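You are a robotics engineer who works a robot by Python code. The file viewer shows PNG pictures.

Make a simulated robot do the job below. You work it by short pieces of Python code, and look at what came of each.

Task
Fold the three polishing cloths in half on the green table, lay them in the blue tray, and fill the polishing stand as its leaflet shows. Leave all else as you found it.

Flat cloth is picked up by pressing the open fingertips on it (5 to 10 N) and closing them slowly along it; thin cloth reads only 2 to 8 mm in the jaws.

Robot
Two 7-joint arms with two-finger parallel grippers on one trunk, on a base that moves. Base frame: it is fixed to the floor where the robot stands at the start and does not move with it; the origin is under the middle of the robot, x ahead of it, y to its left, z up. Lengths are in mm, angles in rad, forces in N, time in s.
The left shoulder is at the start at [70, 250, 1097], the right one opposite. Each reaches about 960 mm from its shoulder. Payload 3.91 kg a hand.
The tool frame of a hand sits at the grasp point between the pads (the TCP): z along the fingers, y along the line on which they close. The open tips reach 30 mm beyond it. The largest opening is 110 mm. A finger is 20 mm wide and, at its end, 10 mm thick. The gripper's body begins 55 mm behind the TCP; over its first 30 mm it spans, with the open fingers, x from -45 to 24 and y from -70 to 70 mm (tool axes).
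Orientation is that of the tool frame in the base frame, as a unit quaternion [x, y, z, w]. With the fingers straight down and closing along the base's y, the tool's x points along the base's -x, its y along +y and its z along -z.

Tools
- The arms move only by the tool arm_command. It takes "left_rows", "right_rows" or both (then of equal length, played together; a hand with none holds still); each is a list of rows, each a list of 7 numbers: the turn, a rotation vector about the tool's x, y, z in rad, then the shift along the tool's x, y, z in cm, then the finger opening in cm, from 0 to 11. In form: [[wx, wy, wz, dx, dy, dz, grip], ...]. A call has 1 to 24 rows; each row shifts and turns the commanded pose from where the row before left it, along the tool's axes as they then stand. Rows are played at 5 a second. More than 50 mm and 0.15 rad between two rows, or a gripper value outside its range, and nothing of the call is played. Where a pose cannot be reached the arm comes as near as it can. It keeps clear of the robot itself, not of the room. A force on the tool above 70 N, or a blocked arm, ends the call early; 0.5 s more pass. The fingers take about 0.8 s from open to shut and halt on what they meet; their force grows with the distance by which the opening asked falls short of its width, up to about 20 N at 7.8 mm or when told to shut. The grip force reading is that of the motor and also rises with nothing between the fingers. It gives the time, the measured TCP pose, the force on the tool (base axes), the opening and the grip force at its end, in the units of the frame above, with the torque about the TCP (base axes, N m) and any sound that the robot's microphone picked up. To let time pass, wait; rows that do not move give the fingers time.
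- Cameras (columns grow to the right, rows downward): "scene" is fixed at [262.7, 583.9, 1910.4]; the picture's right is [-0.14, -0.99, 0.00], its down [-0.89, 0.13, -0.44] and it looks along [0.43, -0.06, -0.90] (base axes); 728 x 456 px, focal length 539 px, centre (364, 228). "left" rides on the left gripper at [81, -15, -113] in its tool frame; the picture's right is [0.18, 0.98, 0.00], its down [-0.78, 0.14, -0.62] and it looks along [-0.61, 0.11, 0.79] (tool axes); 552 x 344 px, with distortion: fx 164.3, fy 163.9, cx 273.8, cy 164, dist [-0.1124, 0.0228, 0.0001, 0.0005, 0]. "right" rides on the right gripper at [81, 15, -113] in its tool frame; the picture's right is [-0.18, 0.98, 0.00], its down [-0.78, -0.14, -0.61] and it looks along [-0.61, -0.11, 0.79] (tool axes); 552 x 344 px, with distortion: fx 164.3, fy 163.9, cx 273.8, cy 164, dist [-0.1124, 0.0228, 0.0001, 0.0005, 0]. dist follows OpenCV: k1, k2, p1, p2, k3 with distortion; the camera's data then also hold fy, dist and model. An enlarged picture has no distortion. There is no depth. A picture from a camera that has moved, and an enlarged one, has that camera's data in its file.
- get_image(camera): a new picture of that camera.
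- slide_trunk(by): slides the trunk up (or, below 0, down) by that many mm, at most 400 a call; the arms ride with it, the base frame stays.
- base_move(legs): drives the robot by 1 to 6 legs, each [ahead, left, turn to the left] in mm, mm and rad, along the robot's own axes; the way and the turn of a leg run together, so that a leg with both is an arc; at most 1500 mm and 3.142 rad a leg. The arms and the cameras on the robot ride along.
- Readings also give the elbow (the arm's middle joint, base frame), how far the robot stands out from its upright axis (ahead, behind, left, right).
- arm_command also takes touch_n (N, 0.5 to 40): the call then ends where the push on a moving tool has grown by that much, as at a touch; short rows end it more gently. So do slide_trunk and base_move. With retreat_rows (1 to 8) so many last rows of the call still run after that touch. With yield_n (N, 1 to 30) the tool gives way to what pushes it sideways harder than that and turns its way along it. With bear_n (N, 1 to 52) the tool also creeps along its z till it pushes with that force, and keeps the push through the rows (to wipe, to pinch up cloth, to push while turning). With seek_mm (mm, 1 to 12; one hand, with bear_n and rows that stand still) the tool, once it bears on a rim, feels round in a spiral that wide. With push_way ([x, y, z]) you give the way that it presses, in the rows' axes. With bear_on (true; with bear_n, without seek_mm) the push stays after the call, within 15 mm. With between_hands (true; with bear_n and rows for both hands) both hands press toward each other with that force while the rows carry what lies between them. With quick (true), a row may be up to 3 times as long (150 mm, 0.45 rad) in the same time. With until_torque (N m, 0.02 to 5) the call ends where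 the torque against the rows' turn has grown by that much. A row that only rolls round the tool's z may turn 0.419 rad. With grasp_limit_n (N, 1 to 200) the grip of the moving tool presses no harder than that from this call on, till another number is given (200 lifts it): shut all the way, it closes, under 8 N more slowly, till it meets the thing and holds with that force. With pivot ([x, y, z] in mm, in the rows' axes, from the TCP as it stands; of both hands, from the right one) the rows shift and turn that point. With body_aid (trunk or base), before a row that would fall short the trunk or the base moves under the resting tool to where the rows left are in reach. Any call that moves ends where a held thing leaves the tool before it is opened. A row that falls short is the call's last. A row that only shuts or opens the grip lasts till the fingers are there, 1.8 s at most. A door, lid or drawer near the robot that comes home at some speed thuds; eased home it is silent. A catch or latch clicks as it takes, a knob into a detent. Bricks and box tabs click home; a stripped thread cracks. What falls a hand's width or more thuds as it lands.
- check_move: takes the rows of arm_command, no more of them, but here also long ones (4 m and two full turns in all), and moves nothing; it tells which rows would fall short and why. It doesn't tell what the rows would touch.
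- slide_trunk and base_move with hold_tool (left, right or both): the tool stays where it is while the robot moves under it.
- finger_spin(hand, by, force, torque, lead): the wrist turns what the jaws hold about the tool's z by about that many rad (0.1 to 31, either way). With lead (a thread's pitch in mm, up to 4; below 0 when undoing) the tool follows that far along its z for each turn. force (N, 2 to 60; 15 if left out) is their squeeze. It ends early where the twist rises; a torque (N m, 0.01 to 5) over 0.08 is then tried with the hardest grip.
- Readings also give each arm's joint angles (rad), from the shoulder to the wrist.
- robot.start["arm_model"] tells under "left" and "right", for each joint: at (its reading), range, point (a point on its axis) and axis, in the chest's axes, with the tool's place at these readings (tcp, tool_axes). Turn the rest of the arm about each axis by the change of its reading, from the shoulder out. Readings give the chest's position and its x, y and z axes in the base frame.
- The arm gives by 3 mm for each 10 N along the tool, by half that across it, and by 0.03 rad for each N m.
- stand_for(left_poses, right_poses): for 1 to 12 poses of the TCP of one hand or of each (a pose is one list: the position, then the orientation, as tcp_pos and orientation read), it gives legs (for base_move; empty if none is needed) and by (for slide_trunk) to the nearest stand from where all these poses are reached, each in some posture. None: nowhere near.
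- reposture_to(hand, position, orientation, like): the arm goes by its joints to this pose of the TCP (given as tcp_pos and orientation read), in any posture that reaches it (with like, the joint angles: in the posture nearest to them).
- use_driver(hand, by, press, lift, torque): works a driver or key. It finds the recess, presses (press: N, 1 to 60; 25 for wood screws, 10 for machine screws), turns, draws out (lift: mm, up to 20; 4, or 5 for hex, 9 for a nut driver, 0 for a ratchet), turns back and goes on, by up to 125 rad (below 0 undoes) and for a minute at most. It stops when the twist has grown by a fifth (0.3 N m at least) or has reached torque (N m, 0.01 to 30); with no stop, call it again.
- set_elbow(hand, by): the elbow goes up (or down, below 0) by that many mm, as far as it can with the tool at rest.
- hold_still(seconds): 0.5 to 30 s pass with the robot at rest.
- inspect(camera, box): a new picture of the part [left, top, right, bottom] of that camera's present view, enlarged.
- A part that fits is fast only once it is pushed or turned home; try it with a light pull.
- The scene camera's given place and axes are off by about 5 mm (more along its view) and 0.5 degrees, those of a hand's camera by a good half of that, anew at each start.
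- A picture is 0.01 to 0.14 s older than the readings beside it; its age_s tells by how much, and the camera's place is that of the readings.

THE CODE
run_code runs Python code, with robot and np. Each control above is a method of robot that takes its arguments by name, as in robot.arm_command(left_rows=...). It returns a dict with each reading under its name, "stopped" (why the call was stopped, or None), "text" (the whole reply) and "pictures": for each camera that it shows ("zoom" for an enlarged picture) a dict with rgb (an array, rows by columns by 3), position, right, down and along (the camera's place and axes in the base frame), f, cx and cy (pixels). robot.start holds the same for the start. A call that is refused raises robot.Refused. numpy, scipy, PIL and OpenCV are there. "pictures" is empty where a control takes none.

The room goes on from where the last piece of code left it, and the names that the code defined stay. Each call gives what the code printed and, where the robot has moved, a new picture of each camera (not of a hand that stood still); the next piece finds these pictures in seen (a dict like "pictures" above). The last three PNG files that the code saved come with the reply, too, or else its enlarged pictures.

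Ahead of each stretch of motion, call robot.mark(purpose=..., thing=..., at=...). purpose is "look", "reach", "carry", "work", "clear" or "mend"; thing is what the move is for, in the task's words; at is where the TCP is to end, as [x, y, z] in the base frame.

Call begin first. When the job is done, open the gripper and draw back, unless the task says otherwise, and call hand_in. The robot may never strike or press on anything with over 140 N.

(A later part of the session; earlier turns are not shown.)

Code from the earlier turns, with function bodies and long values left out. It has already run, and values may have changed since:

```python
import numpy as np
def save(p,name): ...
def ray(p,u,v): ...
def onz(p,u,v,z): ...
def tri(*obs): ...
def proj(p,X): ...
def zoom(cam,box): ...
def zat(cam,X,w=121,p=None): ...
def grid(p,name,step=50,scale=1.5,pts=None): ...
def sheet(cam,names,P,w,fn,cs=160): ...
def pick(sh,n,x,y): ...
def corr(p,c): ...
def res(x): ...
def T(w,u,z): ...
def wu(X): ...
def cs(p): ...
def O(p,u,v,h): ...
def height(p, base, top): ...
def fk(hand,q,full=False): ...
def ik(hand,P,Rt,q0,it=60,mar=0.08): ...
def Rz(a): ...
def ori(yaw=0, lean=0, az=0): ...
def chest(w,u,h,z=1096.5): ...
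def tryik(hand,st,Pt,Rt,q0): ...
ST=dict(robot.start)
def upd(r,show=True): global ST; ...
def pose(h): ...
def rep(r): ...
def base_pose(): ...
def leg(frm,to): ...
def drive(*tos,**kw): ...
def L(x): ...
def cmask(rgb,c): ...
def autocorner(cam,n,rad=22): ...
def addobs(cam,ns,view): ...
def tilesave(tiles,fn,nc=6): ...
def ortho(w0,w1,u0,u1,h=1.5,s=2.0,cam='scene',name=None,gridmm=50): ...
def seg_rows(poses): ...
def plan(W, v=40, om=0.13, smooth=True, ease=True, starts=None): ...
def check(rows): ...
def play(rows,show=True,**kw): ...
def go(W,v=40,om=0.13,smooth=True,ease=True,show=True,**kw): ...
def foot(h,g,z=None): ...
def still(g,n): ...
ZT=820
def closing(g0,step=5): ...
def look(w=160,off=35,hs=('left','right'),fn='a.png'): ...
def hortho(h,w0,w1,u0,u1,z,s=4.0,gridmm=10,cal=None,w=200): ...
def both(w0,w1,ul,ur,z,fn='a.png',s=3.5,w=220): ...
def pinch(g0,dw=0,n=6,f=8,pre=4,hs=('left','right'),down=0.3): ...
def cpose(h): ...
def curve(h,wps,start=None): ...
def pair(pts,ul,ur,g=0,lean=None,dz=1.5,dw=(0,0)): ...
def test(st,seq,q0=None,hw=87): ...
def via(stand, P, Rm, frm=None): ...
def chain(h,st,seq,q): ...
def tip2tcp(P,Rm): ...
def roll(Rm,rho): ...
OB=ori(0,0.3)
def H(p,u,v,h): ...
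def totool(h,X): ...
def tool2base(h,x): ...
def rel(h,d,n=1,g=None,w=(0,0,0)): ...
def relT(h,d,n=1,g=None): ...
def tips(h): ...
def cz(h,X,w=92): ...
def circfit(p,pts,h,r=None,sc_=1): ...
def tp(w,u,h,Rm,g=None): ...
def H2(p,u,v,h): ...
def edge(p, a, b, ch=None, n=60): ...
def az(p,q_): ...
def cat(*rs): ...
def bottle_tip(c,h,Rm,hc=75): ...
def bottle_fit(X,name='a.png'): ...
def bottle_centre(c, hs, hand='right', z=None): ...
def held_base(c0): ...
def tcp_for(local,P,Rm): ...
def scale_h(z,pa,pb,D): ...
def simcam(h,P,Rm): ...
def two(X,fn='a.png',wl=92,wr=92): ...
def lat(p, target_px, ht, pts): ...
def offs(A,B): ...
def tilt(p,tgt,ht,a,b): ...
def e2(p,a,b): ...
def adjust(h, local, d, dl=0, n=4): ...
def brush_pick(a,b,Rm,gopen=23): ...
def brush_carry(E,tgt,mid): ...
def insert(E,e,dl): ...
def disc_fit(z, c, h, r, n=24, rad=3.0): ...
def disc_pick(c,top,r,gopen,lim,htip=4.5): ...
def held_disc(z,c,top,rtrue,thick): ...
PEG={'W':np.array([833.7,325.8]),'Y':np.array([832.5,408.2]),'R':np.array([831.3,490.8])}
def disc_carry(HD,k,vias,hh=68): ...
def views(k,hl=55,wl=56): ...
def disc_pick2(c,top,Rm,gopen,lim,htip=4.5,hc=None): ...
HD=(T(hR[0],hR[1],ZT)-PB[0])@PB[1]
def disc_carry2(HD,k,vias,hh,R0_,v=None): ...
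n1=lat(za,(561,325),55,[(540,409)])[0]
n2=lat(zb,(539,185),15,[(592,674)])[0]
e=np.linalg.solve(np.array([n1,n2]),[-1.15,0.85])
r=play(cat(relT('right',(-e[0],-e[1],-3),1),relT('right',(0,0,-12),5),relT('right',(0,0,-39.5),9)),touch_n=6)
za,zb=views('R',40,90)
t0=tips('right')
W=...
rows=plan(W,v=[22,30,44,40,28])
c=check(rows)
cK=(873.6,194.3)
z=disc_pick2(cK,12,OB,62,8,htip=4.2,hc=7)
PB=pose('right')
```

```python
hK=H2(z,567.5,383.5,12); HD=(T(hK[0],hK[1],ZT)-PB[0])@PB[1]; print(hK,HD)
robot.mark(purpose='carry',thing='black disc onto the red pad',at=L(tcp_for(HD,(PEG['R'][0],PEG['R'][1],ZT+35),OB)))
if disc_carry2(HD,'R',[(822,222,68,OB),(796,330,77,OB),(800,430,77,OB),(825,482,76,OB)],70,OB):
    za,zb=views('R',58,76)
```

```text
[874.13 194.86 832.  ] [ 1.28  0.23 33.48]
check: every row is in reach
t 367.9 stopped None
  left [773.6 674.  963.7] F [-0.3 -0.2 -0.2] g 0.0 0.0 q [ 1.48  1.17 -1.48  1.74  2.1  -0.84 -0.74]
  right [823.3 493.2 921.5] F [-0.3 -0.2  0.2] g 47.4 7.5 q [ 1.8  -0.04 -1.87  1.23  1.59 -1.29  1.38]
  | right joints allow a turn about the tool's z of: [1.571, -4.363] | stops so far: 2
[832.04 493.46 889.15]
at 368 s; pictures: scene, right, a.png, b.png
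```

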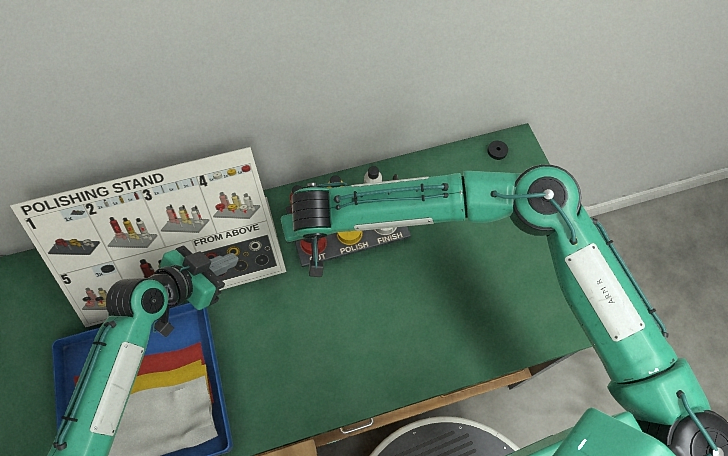

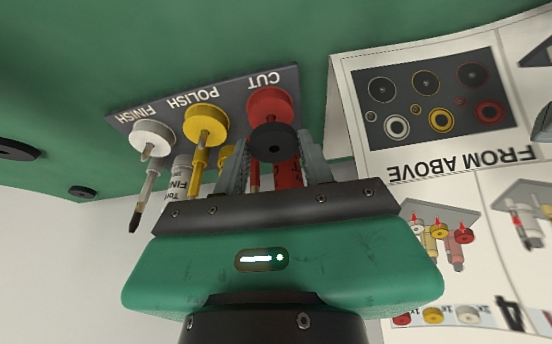

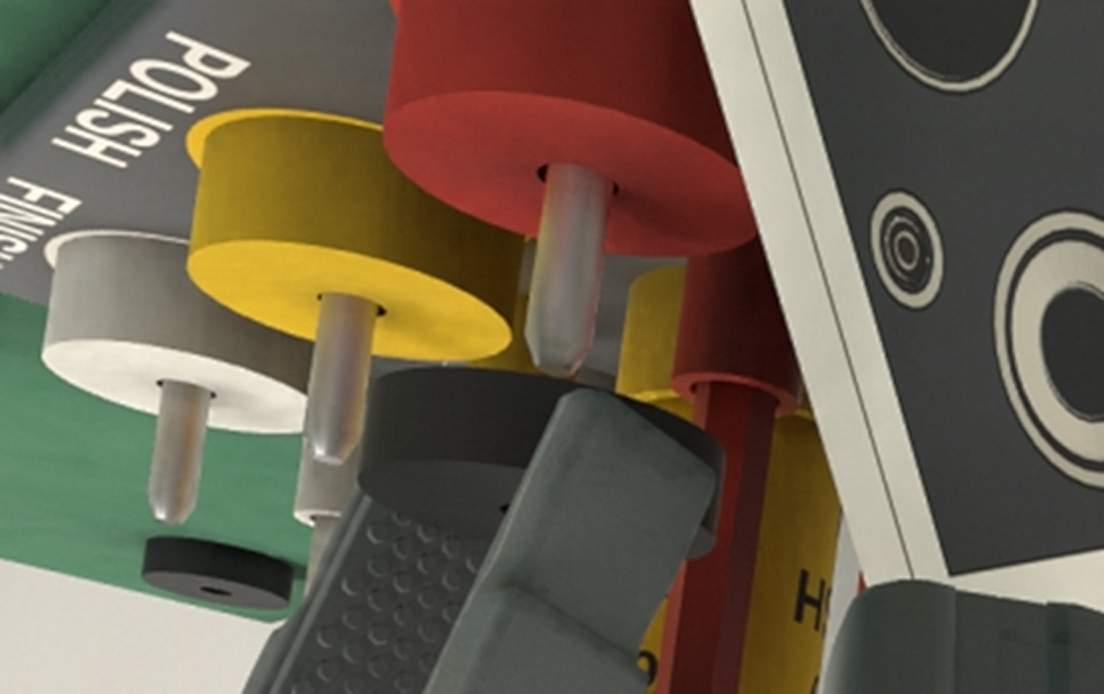

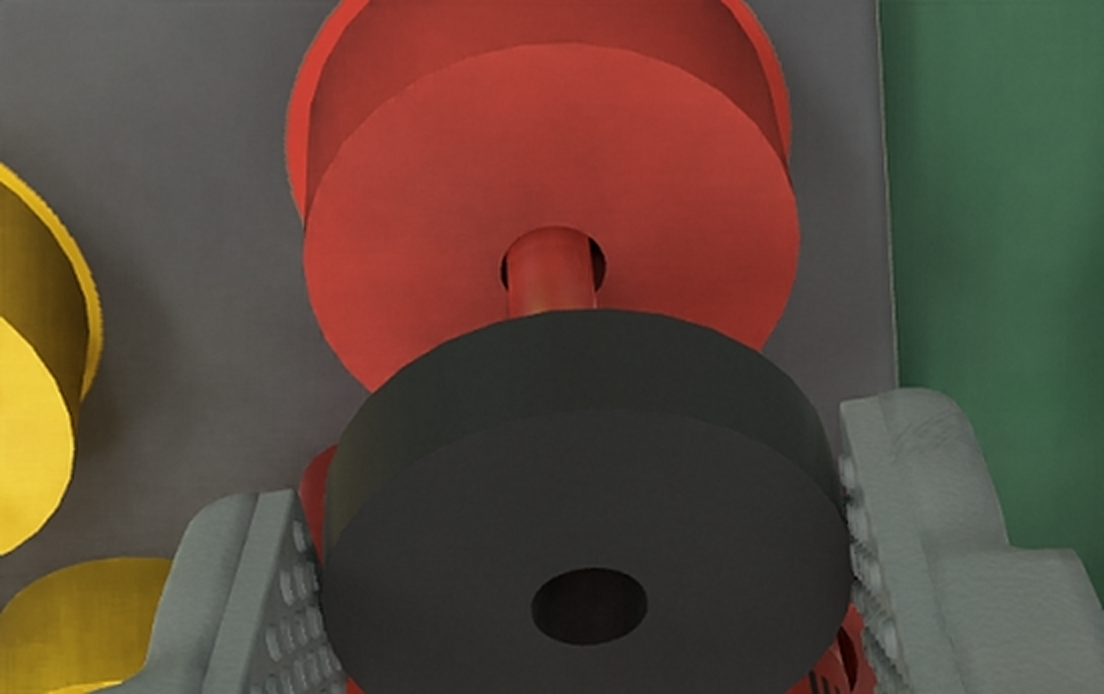

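```python
e=np.linalg.solve(np.array([n1,n2]),[-0.3,0.87]); print(e)
r=play(cat(relT('right',(-e[0],-e[1],-4),1),relT('right',(0,0,-12),5),relT('right',(0,0,-19.5),5)),touch_n=5)
print(r['right_force'], r['right_ft_torque'], wu(pose('right')[0]), wu(tool2base('right',HD)[0]))
za,zb=views('R',40,90)
```

```text
[-0.82  1.01]
t 370.4 stopped None
  left [773.6 674.2 963.8] F [-0.3 -0.2 -0.2] g 0.0 0.1 q [ 1.49  1.17 -1.48  1.74  2.1  -0.84 -0.74]
  right [823.9 491.9 887.3] F [ 0.5 -0.1  2.6] g 47.4 7.8 q [ 1.76 -0.04 -1.91  1.23  1.56 -1.24  1.4 ]
  | right joints allow a turn about the tool's z of: [1.571, -4.363] | stops so far: 2
[0.5, 0.0, 2.6] [0.02, -0.02, 0.01] [823.91 491.86 887.3 ] [832.72 492.09 854.97]
at 370 s; pictures: scene, right, a.png, b.png
```

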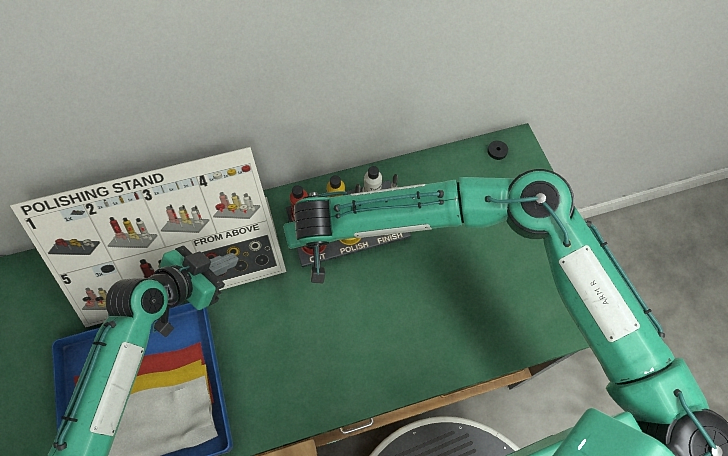

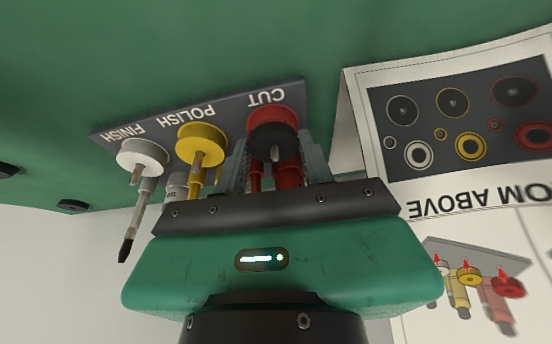

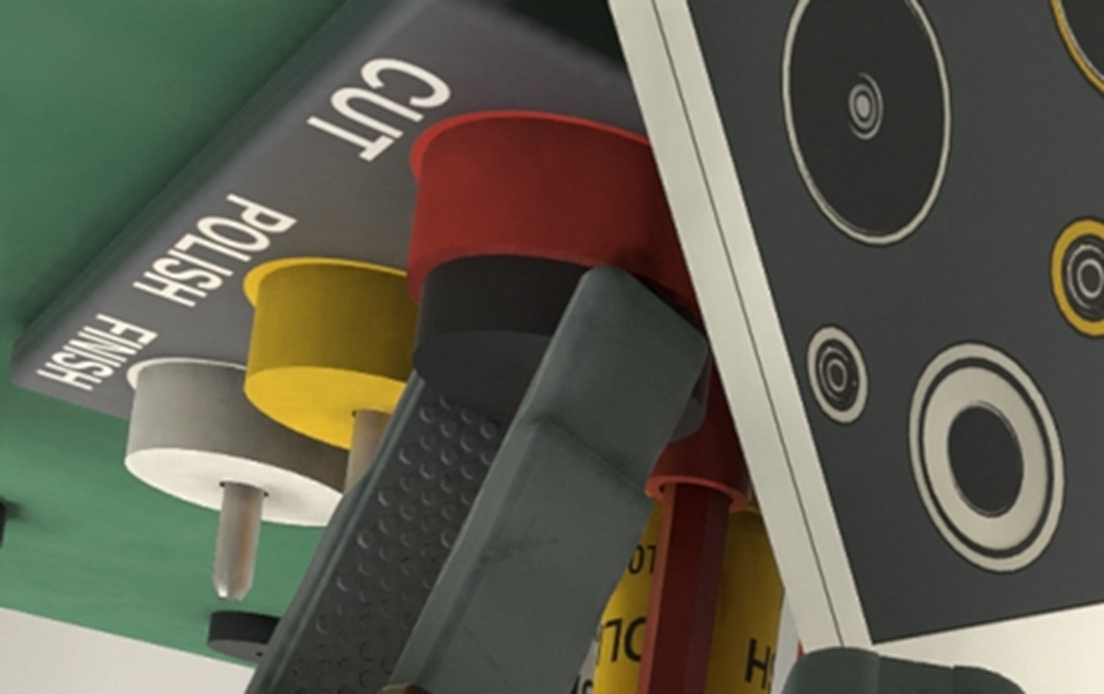

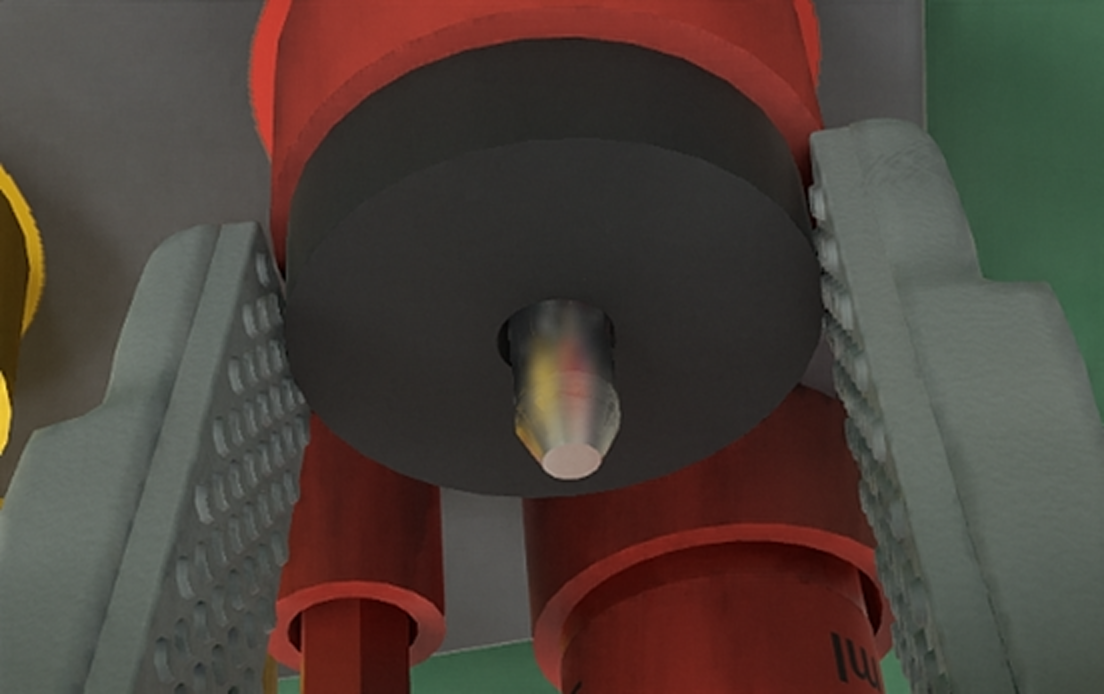

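```python
t0=tips('right'); print(t0)
cK=(806,80)
robot.mark(purpose='clear',thing='first black disc',at=L(T(t0[0]-20,t0[1],ZT+80)))
play({'right_rows':still(62,1)},show=False)
robot.mark(purpose='reach',thing='second black disc',at=L(tp(*bottle_tip(cK,42,OB,7),OB,64)[0]))
W={'right':[tp(t0[0]-4,t0[1],60,OB,62),tp(806,470,79,OB,64),tp(796,320,77,OB,64),tp(792,150,60,OB,64),tp(*bottle_tip(cK,42,OB,7),OB,64)]}
rows=plan(W,v=[20,30,44,44,30]); c=check(rows)
if 'every row' in c['text']:
    play(rows)
    z=cz('right',T(cK[0],cK[1],ZT+12),100); grid(z,'a.png',step=0,scale=2); fk=disc_fit(z,cK,12,23.7); print(fk)
    a=cz('left',T(828,450,ZT+45),110); grid(a,'b.png',step=0,scale=2)
```

```text
[832.89 491.85 858.68]
check: every row is in reach
t 374.9 stopped None
  left [773.7 673.5 963.8] F [-0.2 -0.1 -0.3] g 0.0 0.1 q [ 1.48  1.17 -1.48  1.74  2.1  -0.84 -0.75]
  right [787.3  80.3 891.6] F [-0.2 -0.1  0.4] g 62.4 0.1 q [ 1.93  0.95 -2.08  1.95  1.41 -1.15  1.12]
  | right joints allow a turn about the tool's z of: [1.92, -4.014] | stops so far: 2
(array([805.89,  80.61]), np.float64(23.487529698874837), np.float64(0.18))
at 375 s; pictures: scene, right, a.png, b.png
```

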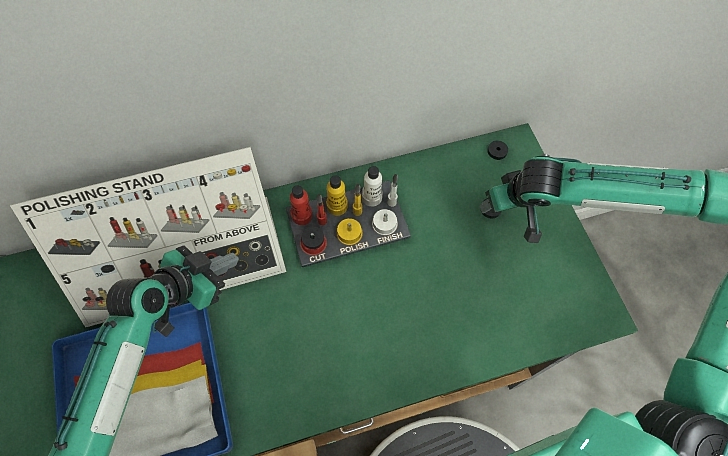

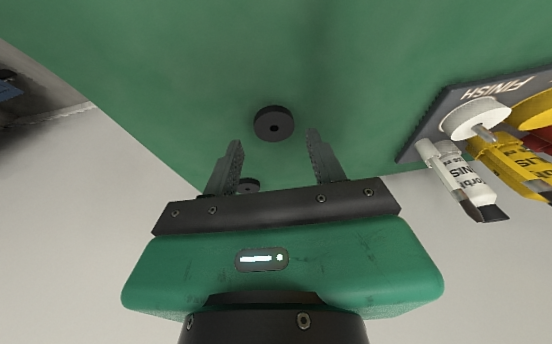

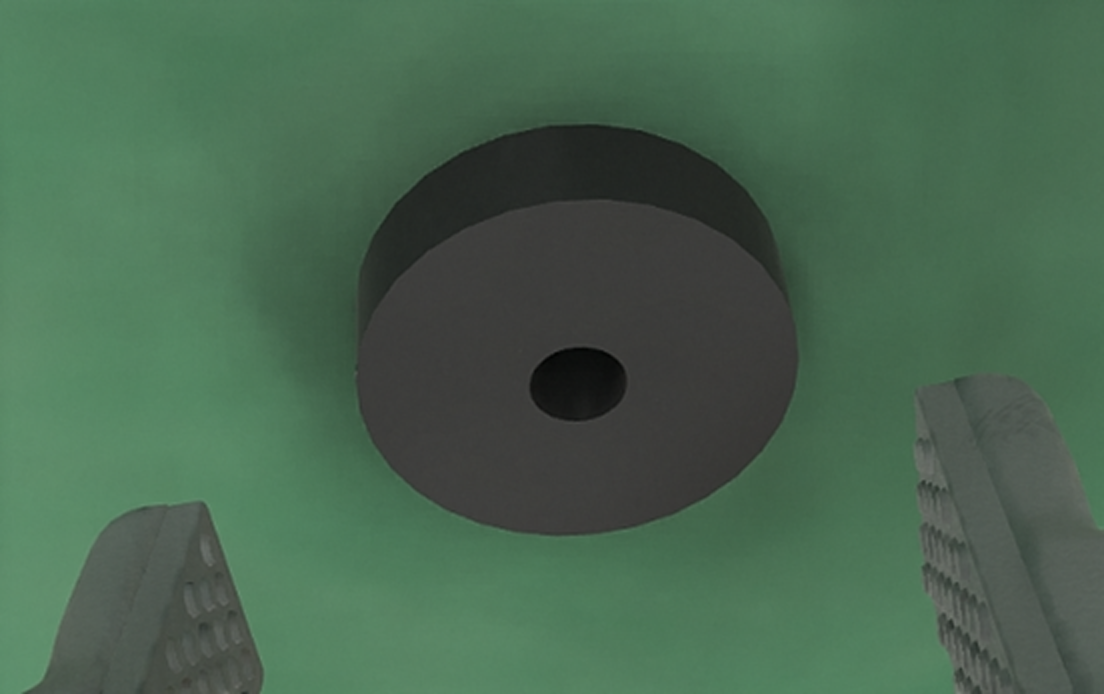

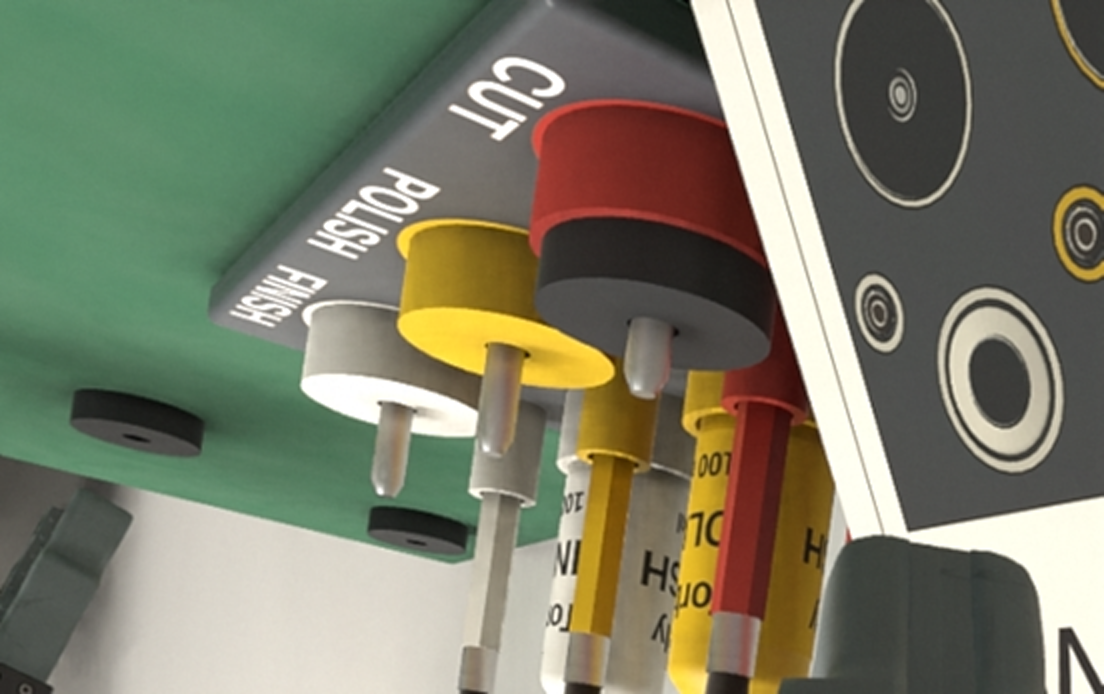

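```python
cK=fk[0]
robot.mark(purpose='reach',thing='second black disc',at=L(tp(*bottle_tip(cK,4.2,OB,7),OB,62)[0]))
z=disc_pick2(cK,12,OB,62,8,htip=4.2,hc=7); PB=pose('right')
fh=disc_fit(z,cK,12,5.3,rad=2.2); print(fh, ST.get('right_grip_width'))
HD=(T(fh[0][0],fh[0][1],ZT)-PB[0])@PB[1]; print(HD)
if 45<ST['right_grip_width']<50 and abs(HD[0]-1.3)<2.5 and abs(HD[1])<1.5:
    robot.mark(purpose='carry',thing='black disc onto the yellow pad',at=L(tcp_for(HD,(PEG['Y'][0],PEG['Y'][1],ZT+35),OB)))
    if disc_carry2(HD,'Y',[(797,180,66,OB),(800,325,77,OB),(826,398,76,OB)],70,OB):
        za,zb=views('Y',58,60)
else: grid(z,'a.png',step=0,scale=2)
```

```text
t 378.3 stopped None
  left [773.6 673.6 963.7] F [-0.4 -0.  -0.6] g 0.0 0.0 q [ 1.48  1.17 -1.48  1.74  2.1  -0.84 -0.75]
  right [797.4  80.5 852.7] F [-0.1 -0.1  0.5] g 47.4 7.5 q [ 1.87  0.92 -2.11  1.9   1.35 -1.09  1.14]
  | right joints allow a turn about the tool's z of: [1.92, -4.189] | stops so far: 2
(array([805.49,  80.52]), np.float64(5.193719761060348), np.float64(0.03)) 47.4
[ 1.93  0.13 33.63]
check: every row is in reach
t 381.8 stopped None
  left [773.6 674.5 963.7] F [-0.2 -0.2 -0.7] g 0.0 0.1 q [ 1.48  1.17 -1.48  1.74  2.1  -0.84 -0.75]
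  right [826.5 409.3 922.1] F [-0.2 -0.2  0.4] g 47.4 7.0 q [ 1.84  0.16 -1.91  1.44  1.57 -1.25  1.39]
  | right joints allow a turn about the tool's z of: [1.571, -4.363] | stops so far: 2
[834.65 409.39 889.42]
at 382 s; pictures: scene, right, a.png, b.png
```

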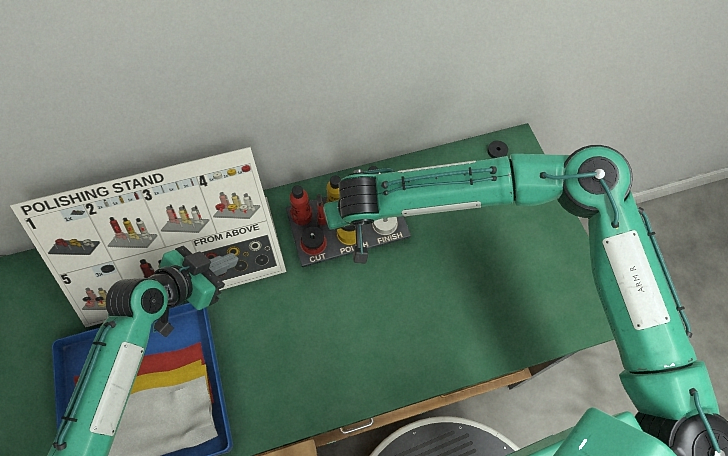

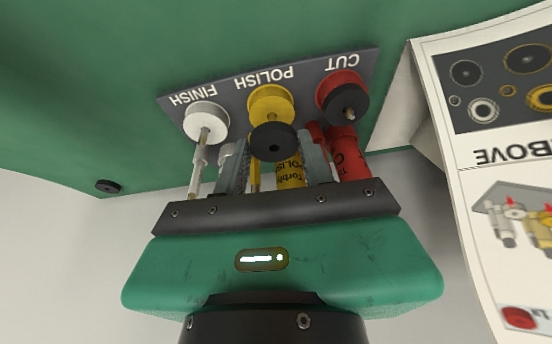

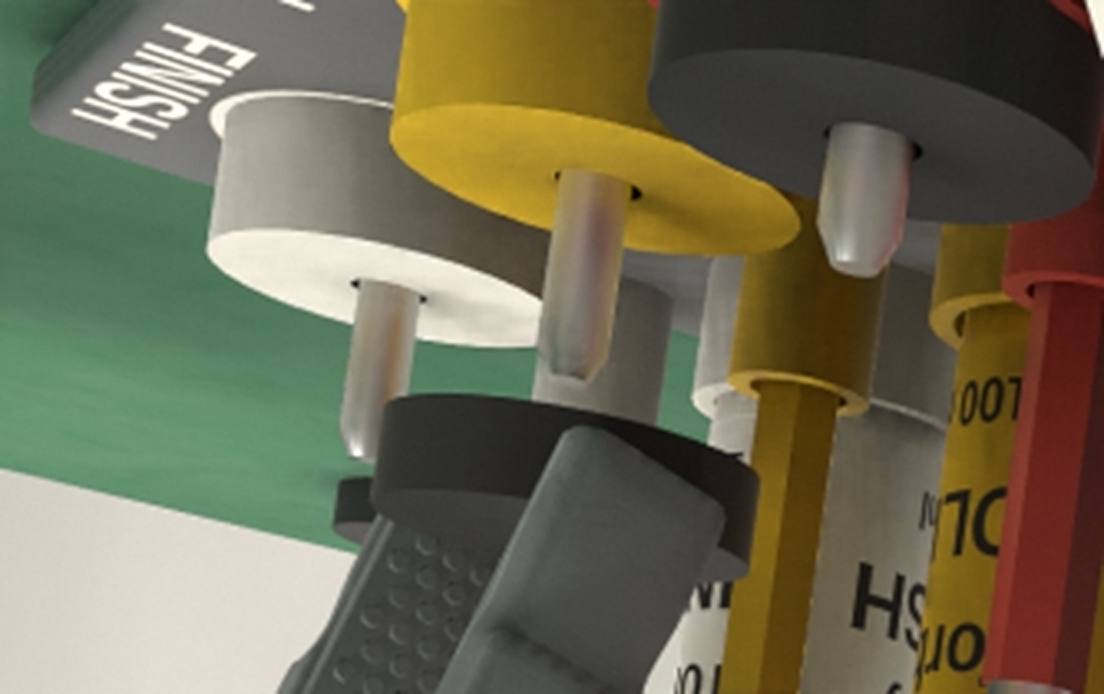

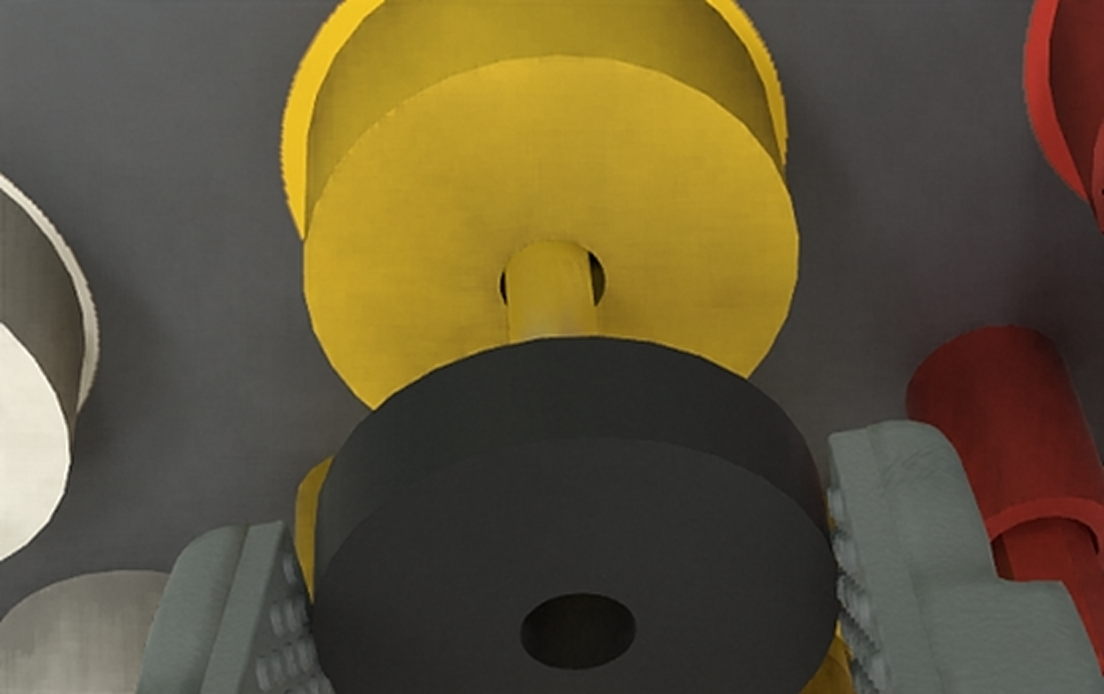

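```python
e=np.array([1.9,-0.7])
r=play(cat(relT('right',(-e[0],-e[1],-4),1),relT('right',(0,0,-12),5),relT('right',(0,0,-19.5),5)),touch_n=5)
print(r['right_force'], r['right_ft_torque'], wu(pose('right')[0]), wu(tool2base('right',HD)[0]))
za,zb=views('Y',40,80)
```

```text
t 384.4 stopped None
  left [773.4 674.3 963.9] F [-0.2 -0.3 -0.7] g 0.0 0.1 q [ 1.48  1.17 -1.48  1.74  2.1  -0.84 -0.75]
  right [824.1 410.6 887.6] F [-1.8 -0.6  3. ] g 47.4 8.0 q [ 1.79  0.15 -1.93  1.44  1.52 -1.22  1.42]
  | right joints allow a turn about the tool's z of: [1.571, -4.363] | stops so far: 2
[-1.7, -0.9, 3.0] [-0.07, 0.02, -0.03] [824.15 410.58 887.6 ] [832.3  410.65 854.92]
at 384 s; pictures: scene, right, a.png, b.png
```

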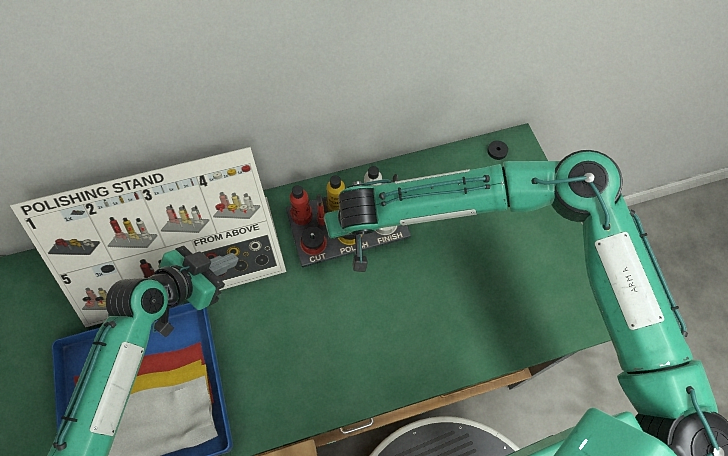

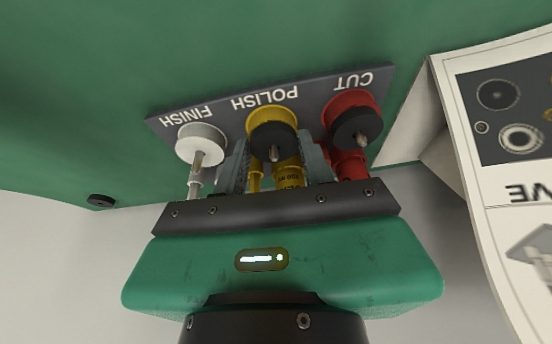

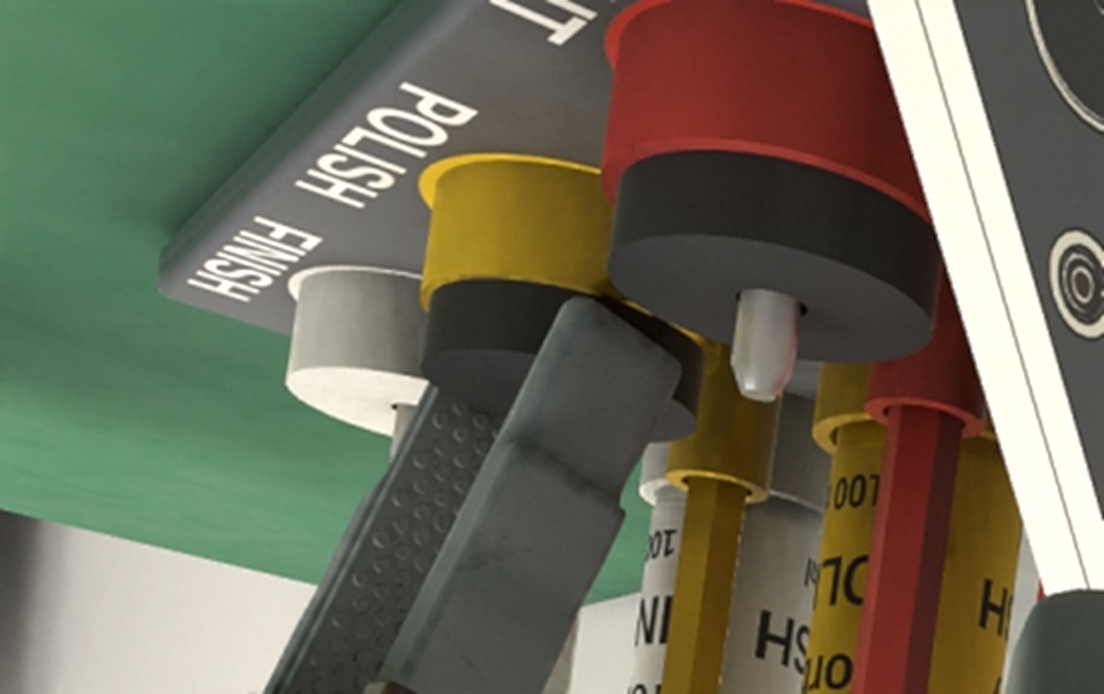

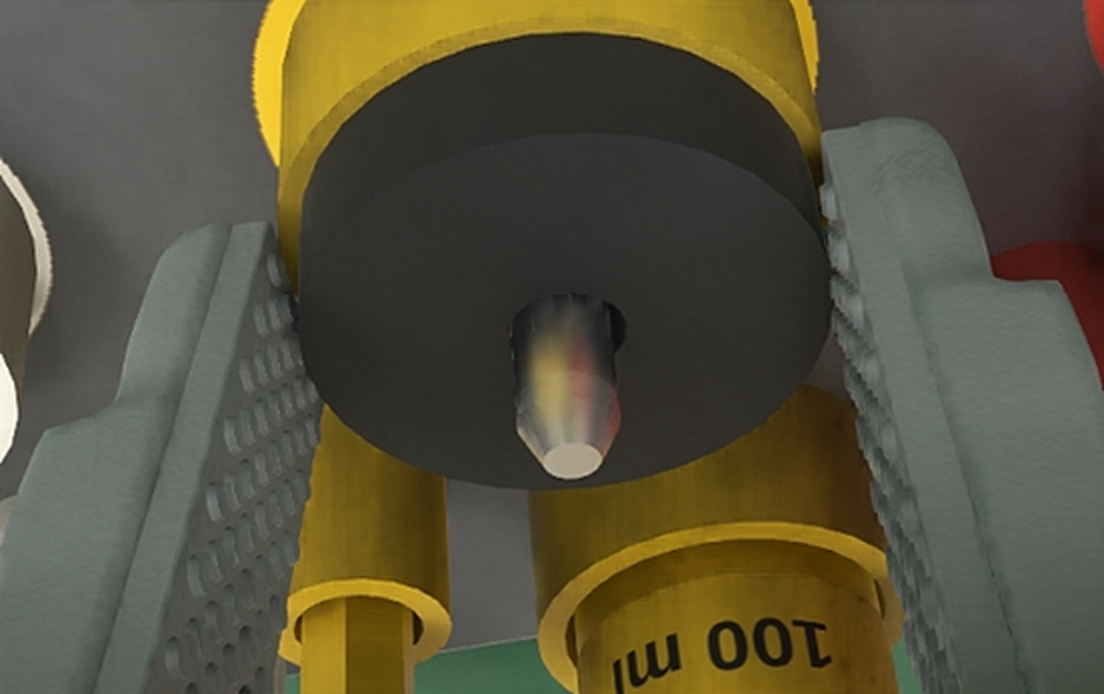

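```python
t0=tips('right'); print(t0)
cK=(951.5,3.5)
robot.mark(purpose='clear',thing='second black disc',at=L(T(t0[0]-20,t0[1],ZT+80)))
play({'right_rows':still(62,1)},show=False)
robot.mark(purpose='reach',thing='third black disc',at=L(tp(*bottle_tip(cK,42,OB,7),OB,64)[0]))
W={'right':[tp(t0[0]-4,t0[1],60,OB,62),tp(808,388,79,OB,64),tp(803,250,77,OB,64),tp(870,105,62,OB,64),tp(*bottle_tip(cK,42,OB,7),OB,64)]}
rows=plan(W,v=[20,30,44,44,32]); c=check(rows)
if 'every row' in c['text']:
    play(rows)
    z=cz('right',T(cK[0],cK[1],ZT+12),100); grid(z,'a.png',step=0,scale=2); fk=disc_fit(z,cK,12,23.7); print(fk)
    a=cz('left',T(828,420,ZT+45),110); grid(a,'b.png',step=0,scale=2)
```

```text
[833.07 410.51 858.96]
check: every row is in reach
t 389.3 stopped None
  left [773.3 673.7 964. ] F [-0.3 -0.3 -0.7] g 0.0 0.0 q [ 1.48  1.17 -1.48  1.74  2.1  -0.84 -0.75]
  right [931.5   4.7 889.8] F [-0.2 -0.2  0.5] g 62.4 0.0 q [ 1.82  0.84 -2.02  1.4   1.6  -1.09  0.66]
  | right joints allow a turn about the tool's z of: [2.269, -3.665] | stops so far: 2
(array([948.02,   6.52]), np.float64(23.524549229247928), np.float64(0.16))
at 389 s; pictures: scene, right, a.png, b.png
```

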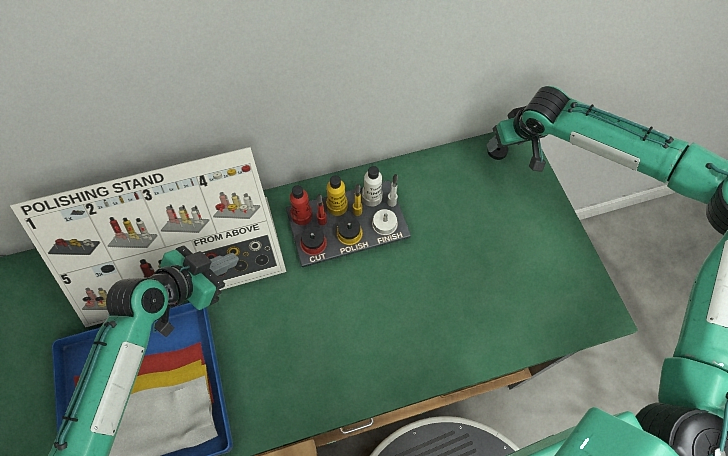

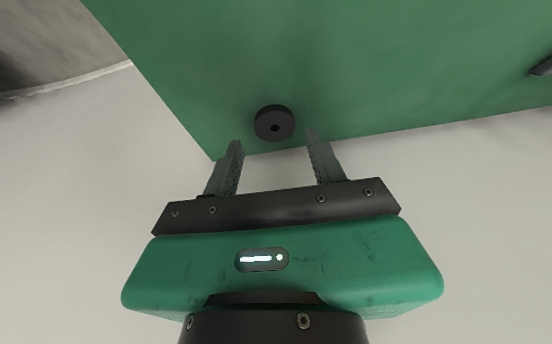

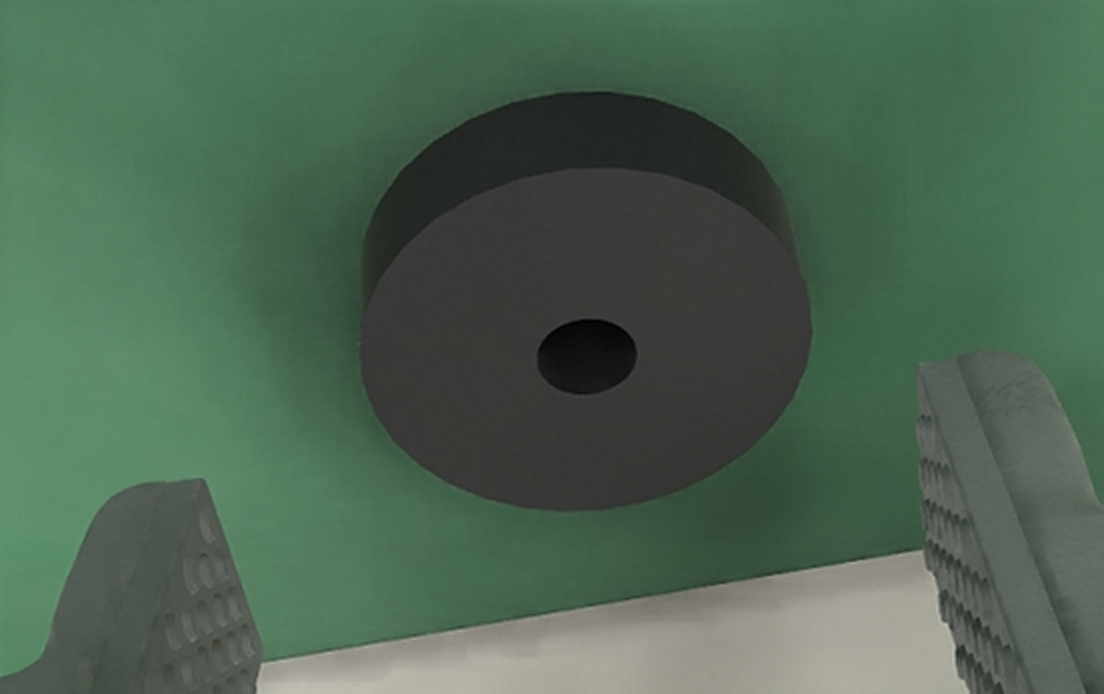

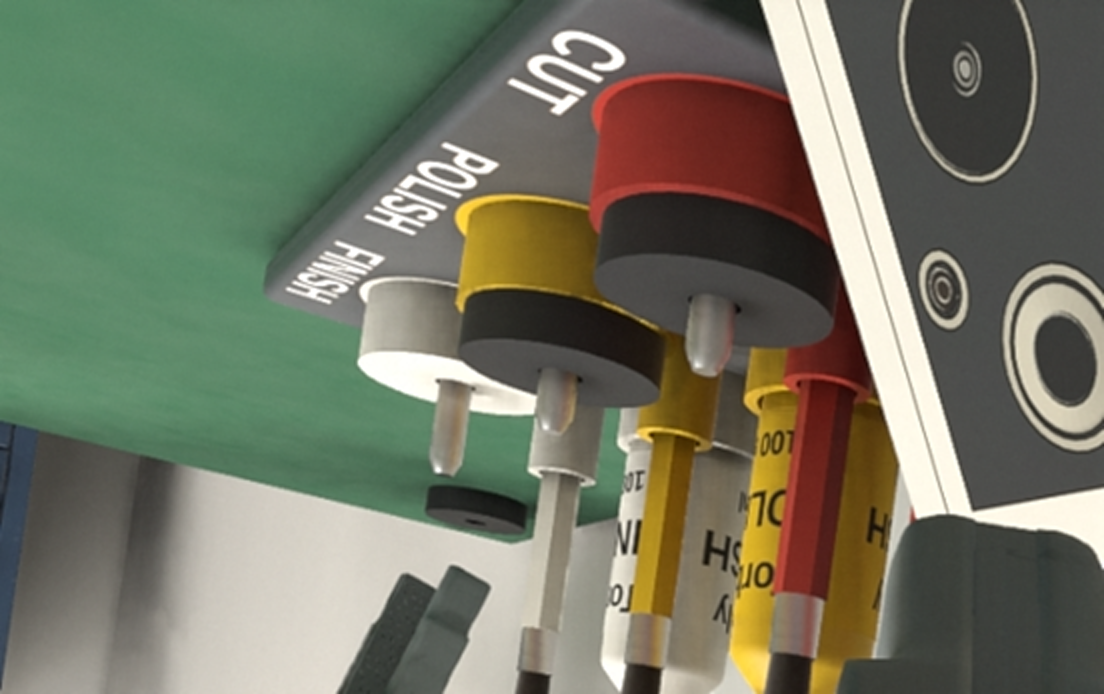

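```python
cK=fk[0]
robot.mark(purpose='reach',thing='third black disc',at=L(tp(*bottle_tip(cK,4.2,OB,7),OB,62)[0]))
z=disc_pick2(cK,12,OB,62,8,htip=4.2,hc=7); PB=pose('right')
fh=disc_fit(z,cK,12,5.3,rad=2.2); print(fh, ST.get('right_grip_width'))
HD=(T(fh[0][0],fh[0][1],ZT)-PB[0])@PB[1]; print(HD)
if 45<ST['right_grip_width']<50 and abs(HD[0]-1.3)<2.5 and abs(HD[1])<1.5:
    robot.mark(purpose='carry',thing='black disc onto the white pad',at=L(tcp_for(HD,(PEG['W'][0],PEG['W'][1],ZT+35),OB)))
    if disc_carry2(HD,'W',[(875,110,64,OB),(828,235,77,OB),(830,305,76,OB)],70,OB):
        za,zb=views('W',58,52)
else: grid(z,'a.png',step=0,scale=2)
```

```text
t 392.6 stopped None
  left [773.3 673.7 964. ] F [-0.2 -0.2 -0.6] g 0.0 0.0 q [ 1.48  1.17 -1.48  1.74  2.1  -0.84 -0.75]
  right [939.7   7.2 852.8] F [ 0.1 -0.1  0.4] g 46.4 6.9 q [ 1.75  0.81 -2.02  1.36  1.56 -1.04  0.68]
  | right joints allow a turn about the tool's z of: [2.269, -3.665] | stops so far: 2
(array([948.17,   7.04]), np.float64(5.204990614360622), np.float64(0.04)) 46.4
[ 1.68  0.15 33.84]
check: every row is in reach
t 396.4 stopped None
  left [773.3 674.2 963.8] F [-0.2 -0.2 -0.4] g 0.0 0.0 q [ 1.48  1.17 -1.48  1.74  2.1  -0.84 -0.75]
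  right [825.5 326.7 925.2] F [-0.2 -0.1  0.4] g 46.4 7.2 q [ 1.88  0.36 -1.95  1.61  1.56 -1.22  1.35]
  | right joints allow a turn about the tool's z of: [1.571, -4.189] | stops so far: 2
[833.74 327.16 892.33]
at 396 s; pictures: scene, right, a.png, b.png
```

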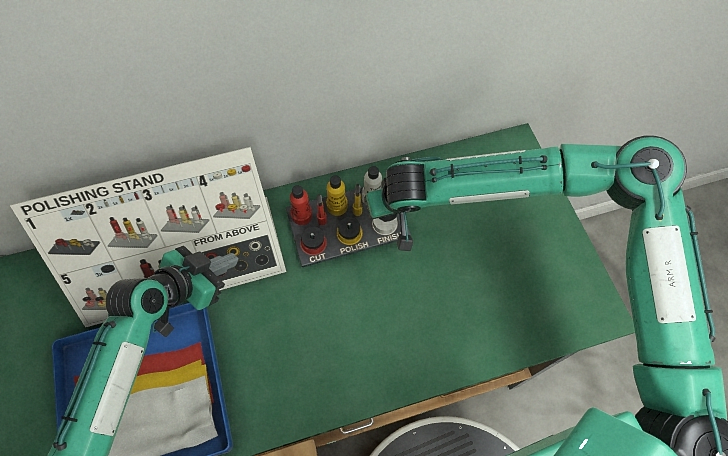

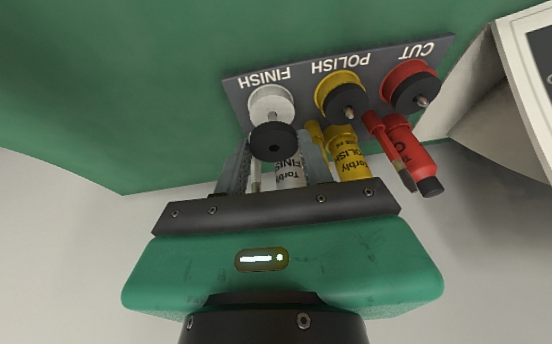

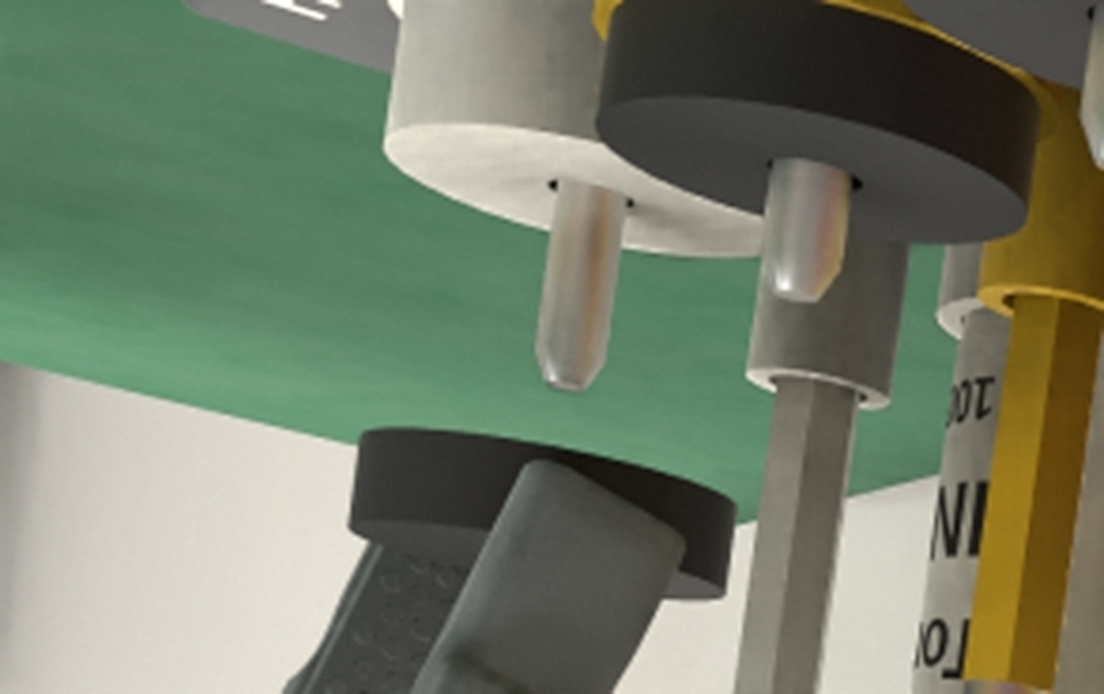

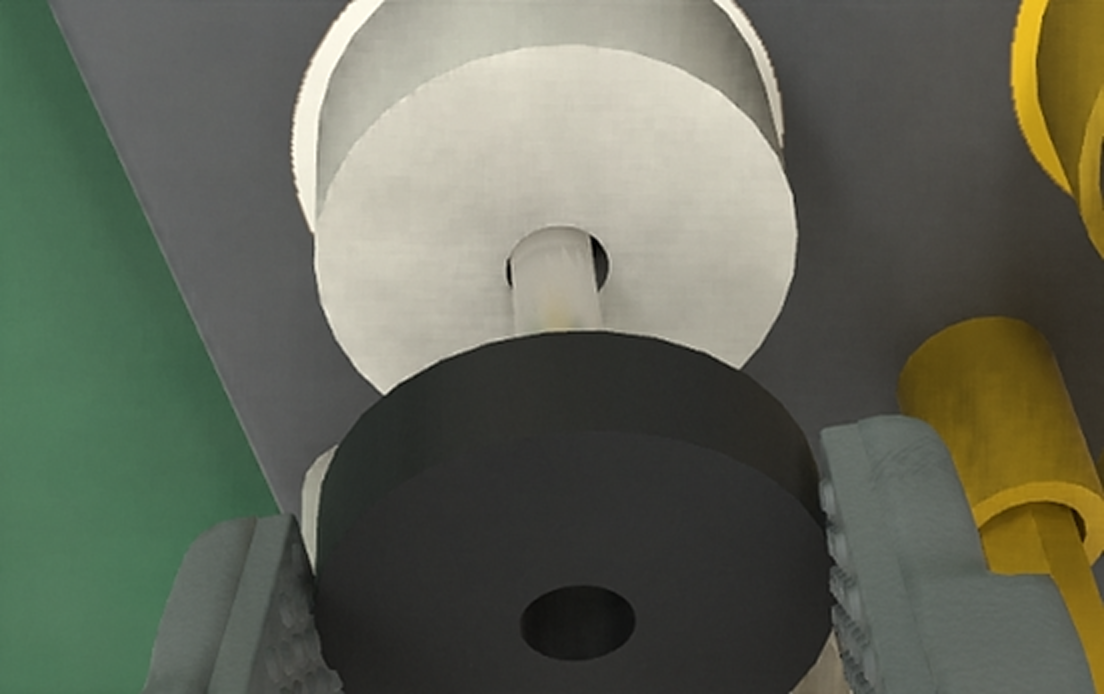

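```python
e=np.array([-0.7,-0.35])
r=play(cat(relT('right',(-e[0],-e[1],-6),1),relT('right',(0,0,-13),5),relT('right',(0,0,-19.5),5)),touch_n=5)
print(r['right_force'], r['right_ft_torque'], wu(pose('right')[0]), wu(tool2base('right',HD)[0]))
za,zb=views('W',40,70)
```

```text
t 398.9 stopped None
  left [773.4 674.2 963.8] F [-0.2 -0.2 -0.5] g 0.0 0.0 q [ 1.48  1.17 -1.48  1.74  2.1  -0.84 -0.75]
  right [825.7 326.8 887.4] F [0.6 2.3 2.1] g 46.1 6.9 q [ 1.82  0.35 -1.97  1.61  1.49 -1.18  1.38]
  | right joints allow a turn about the tool's z of: [1.571, -4.363] | stops so far: 2
[0.3, 2.4, 2.1] [0.02, -0.05, 0.02] [825.74 326.79 887.4 ] [834.09 327.16 854.56]
at 399 s; pictures: scene, right, a.png, b.png
```

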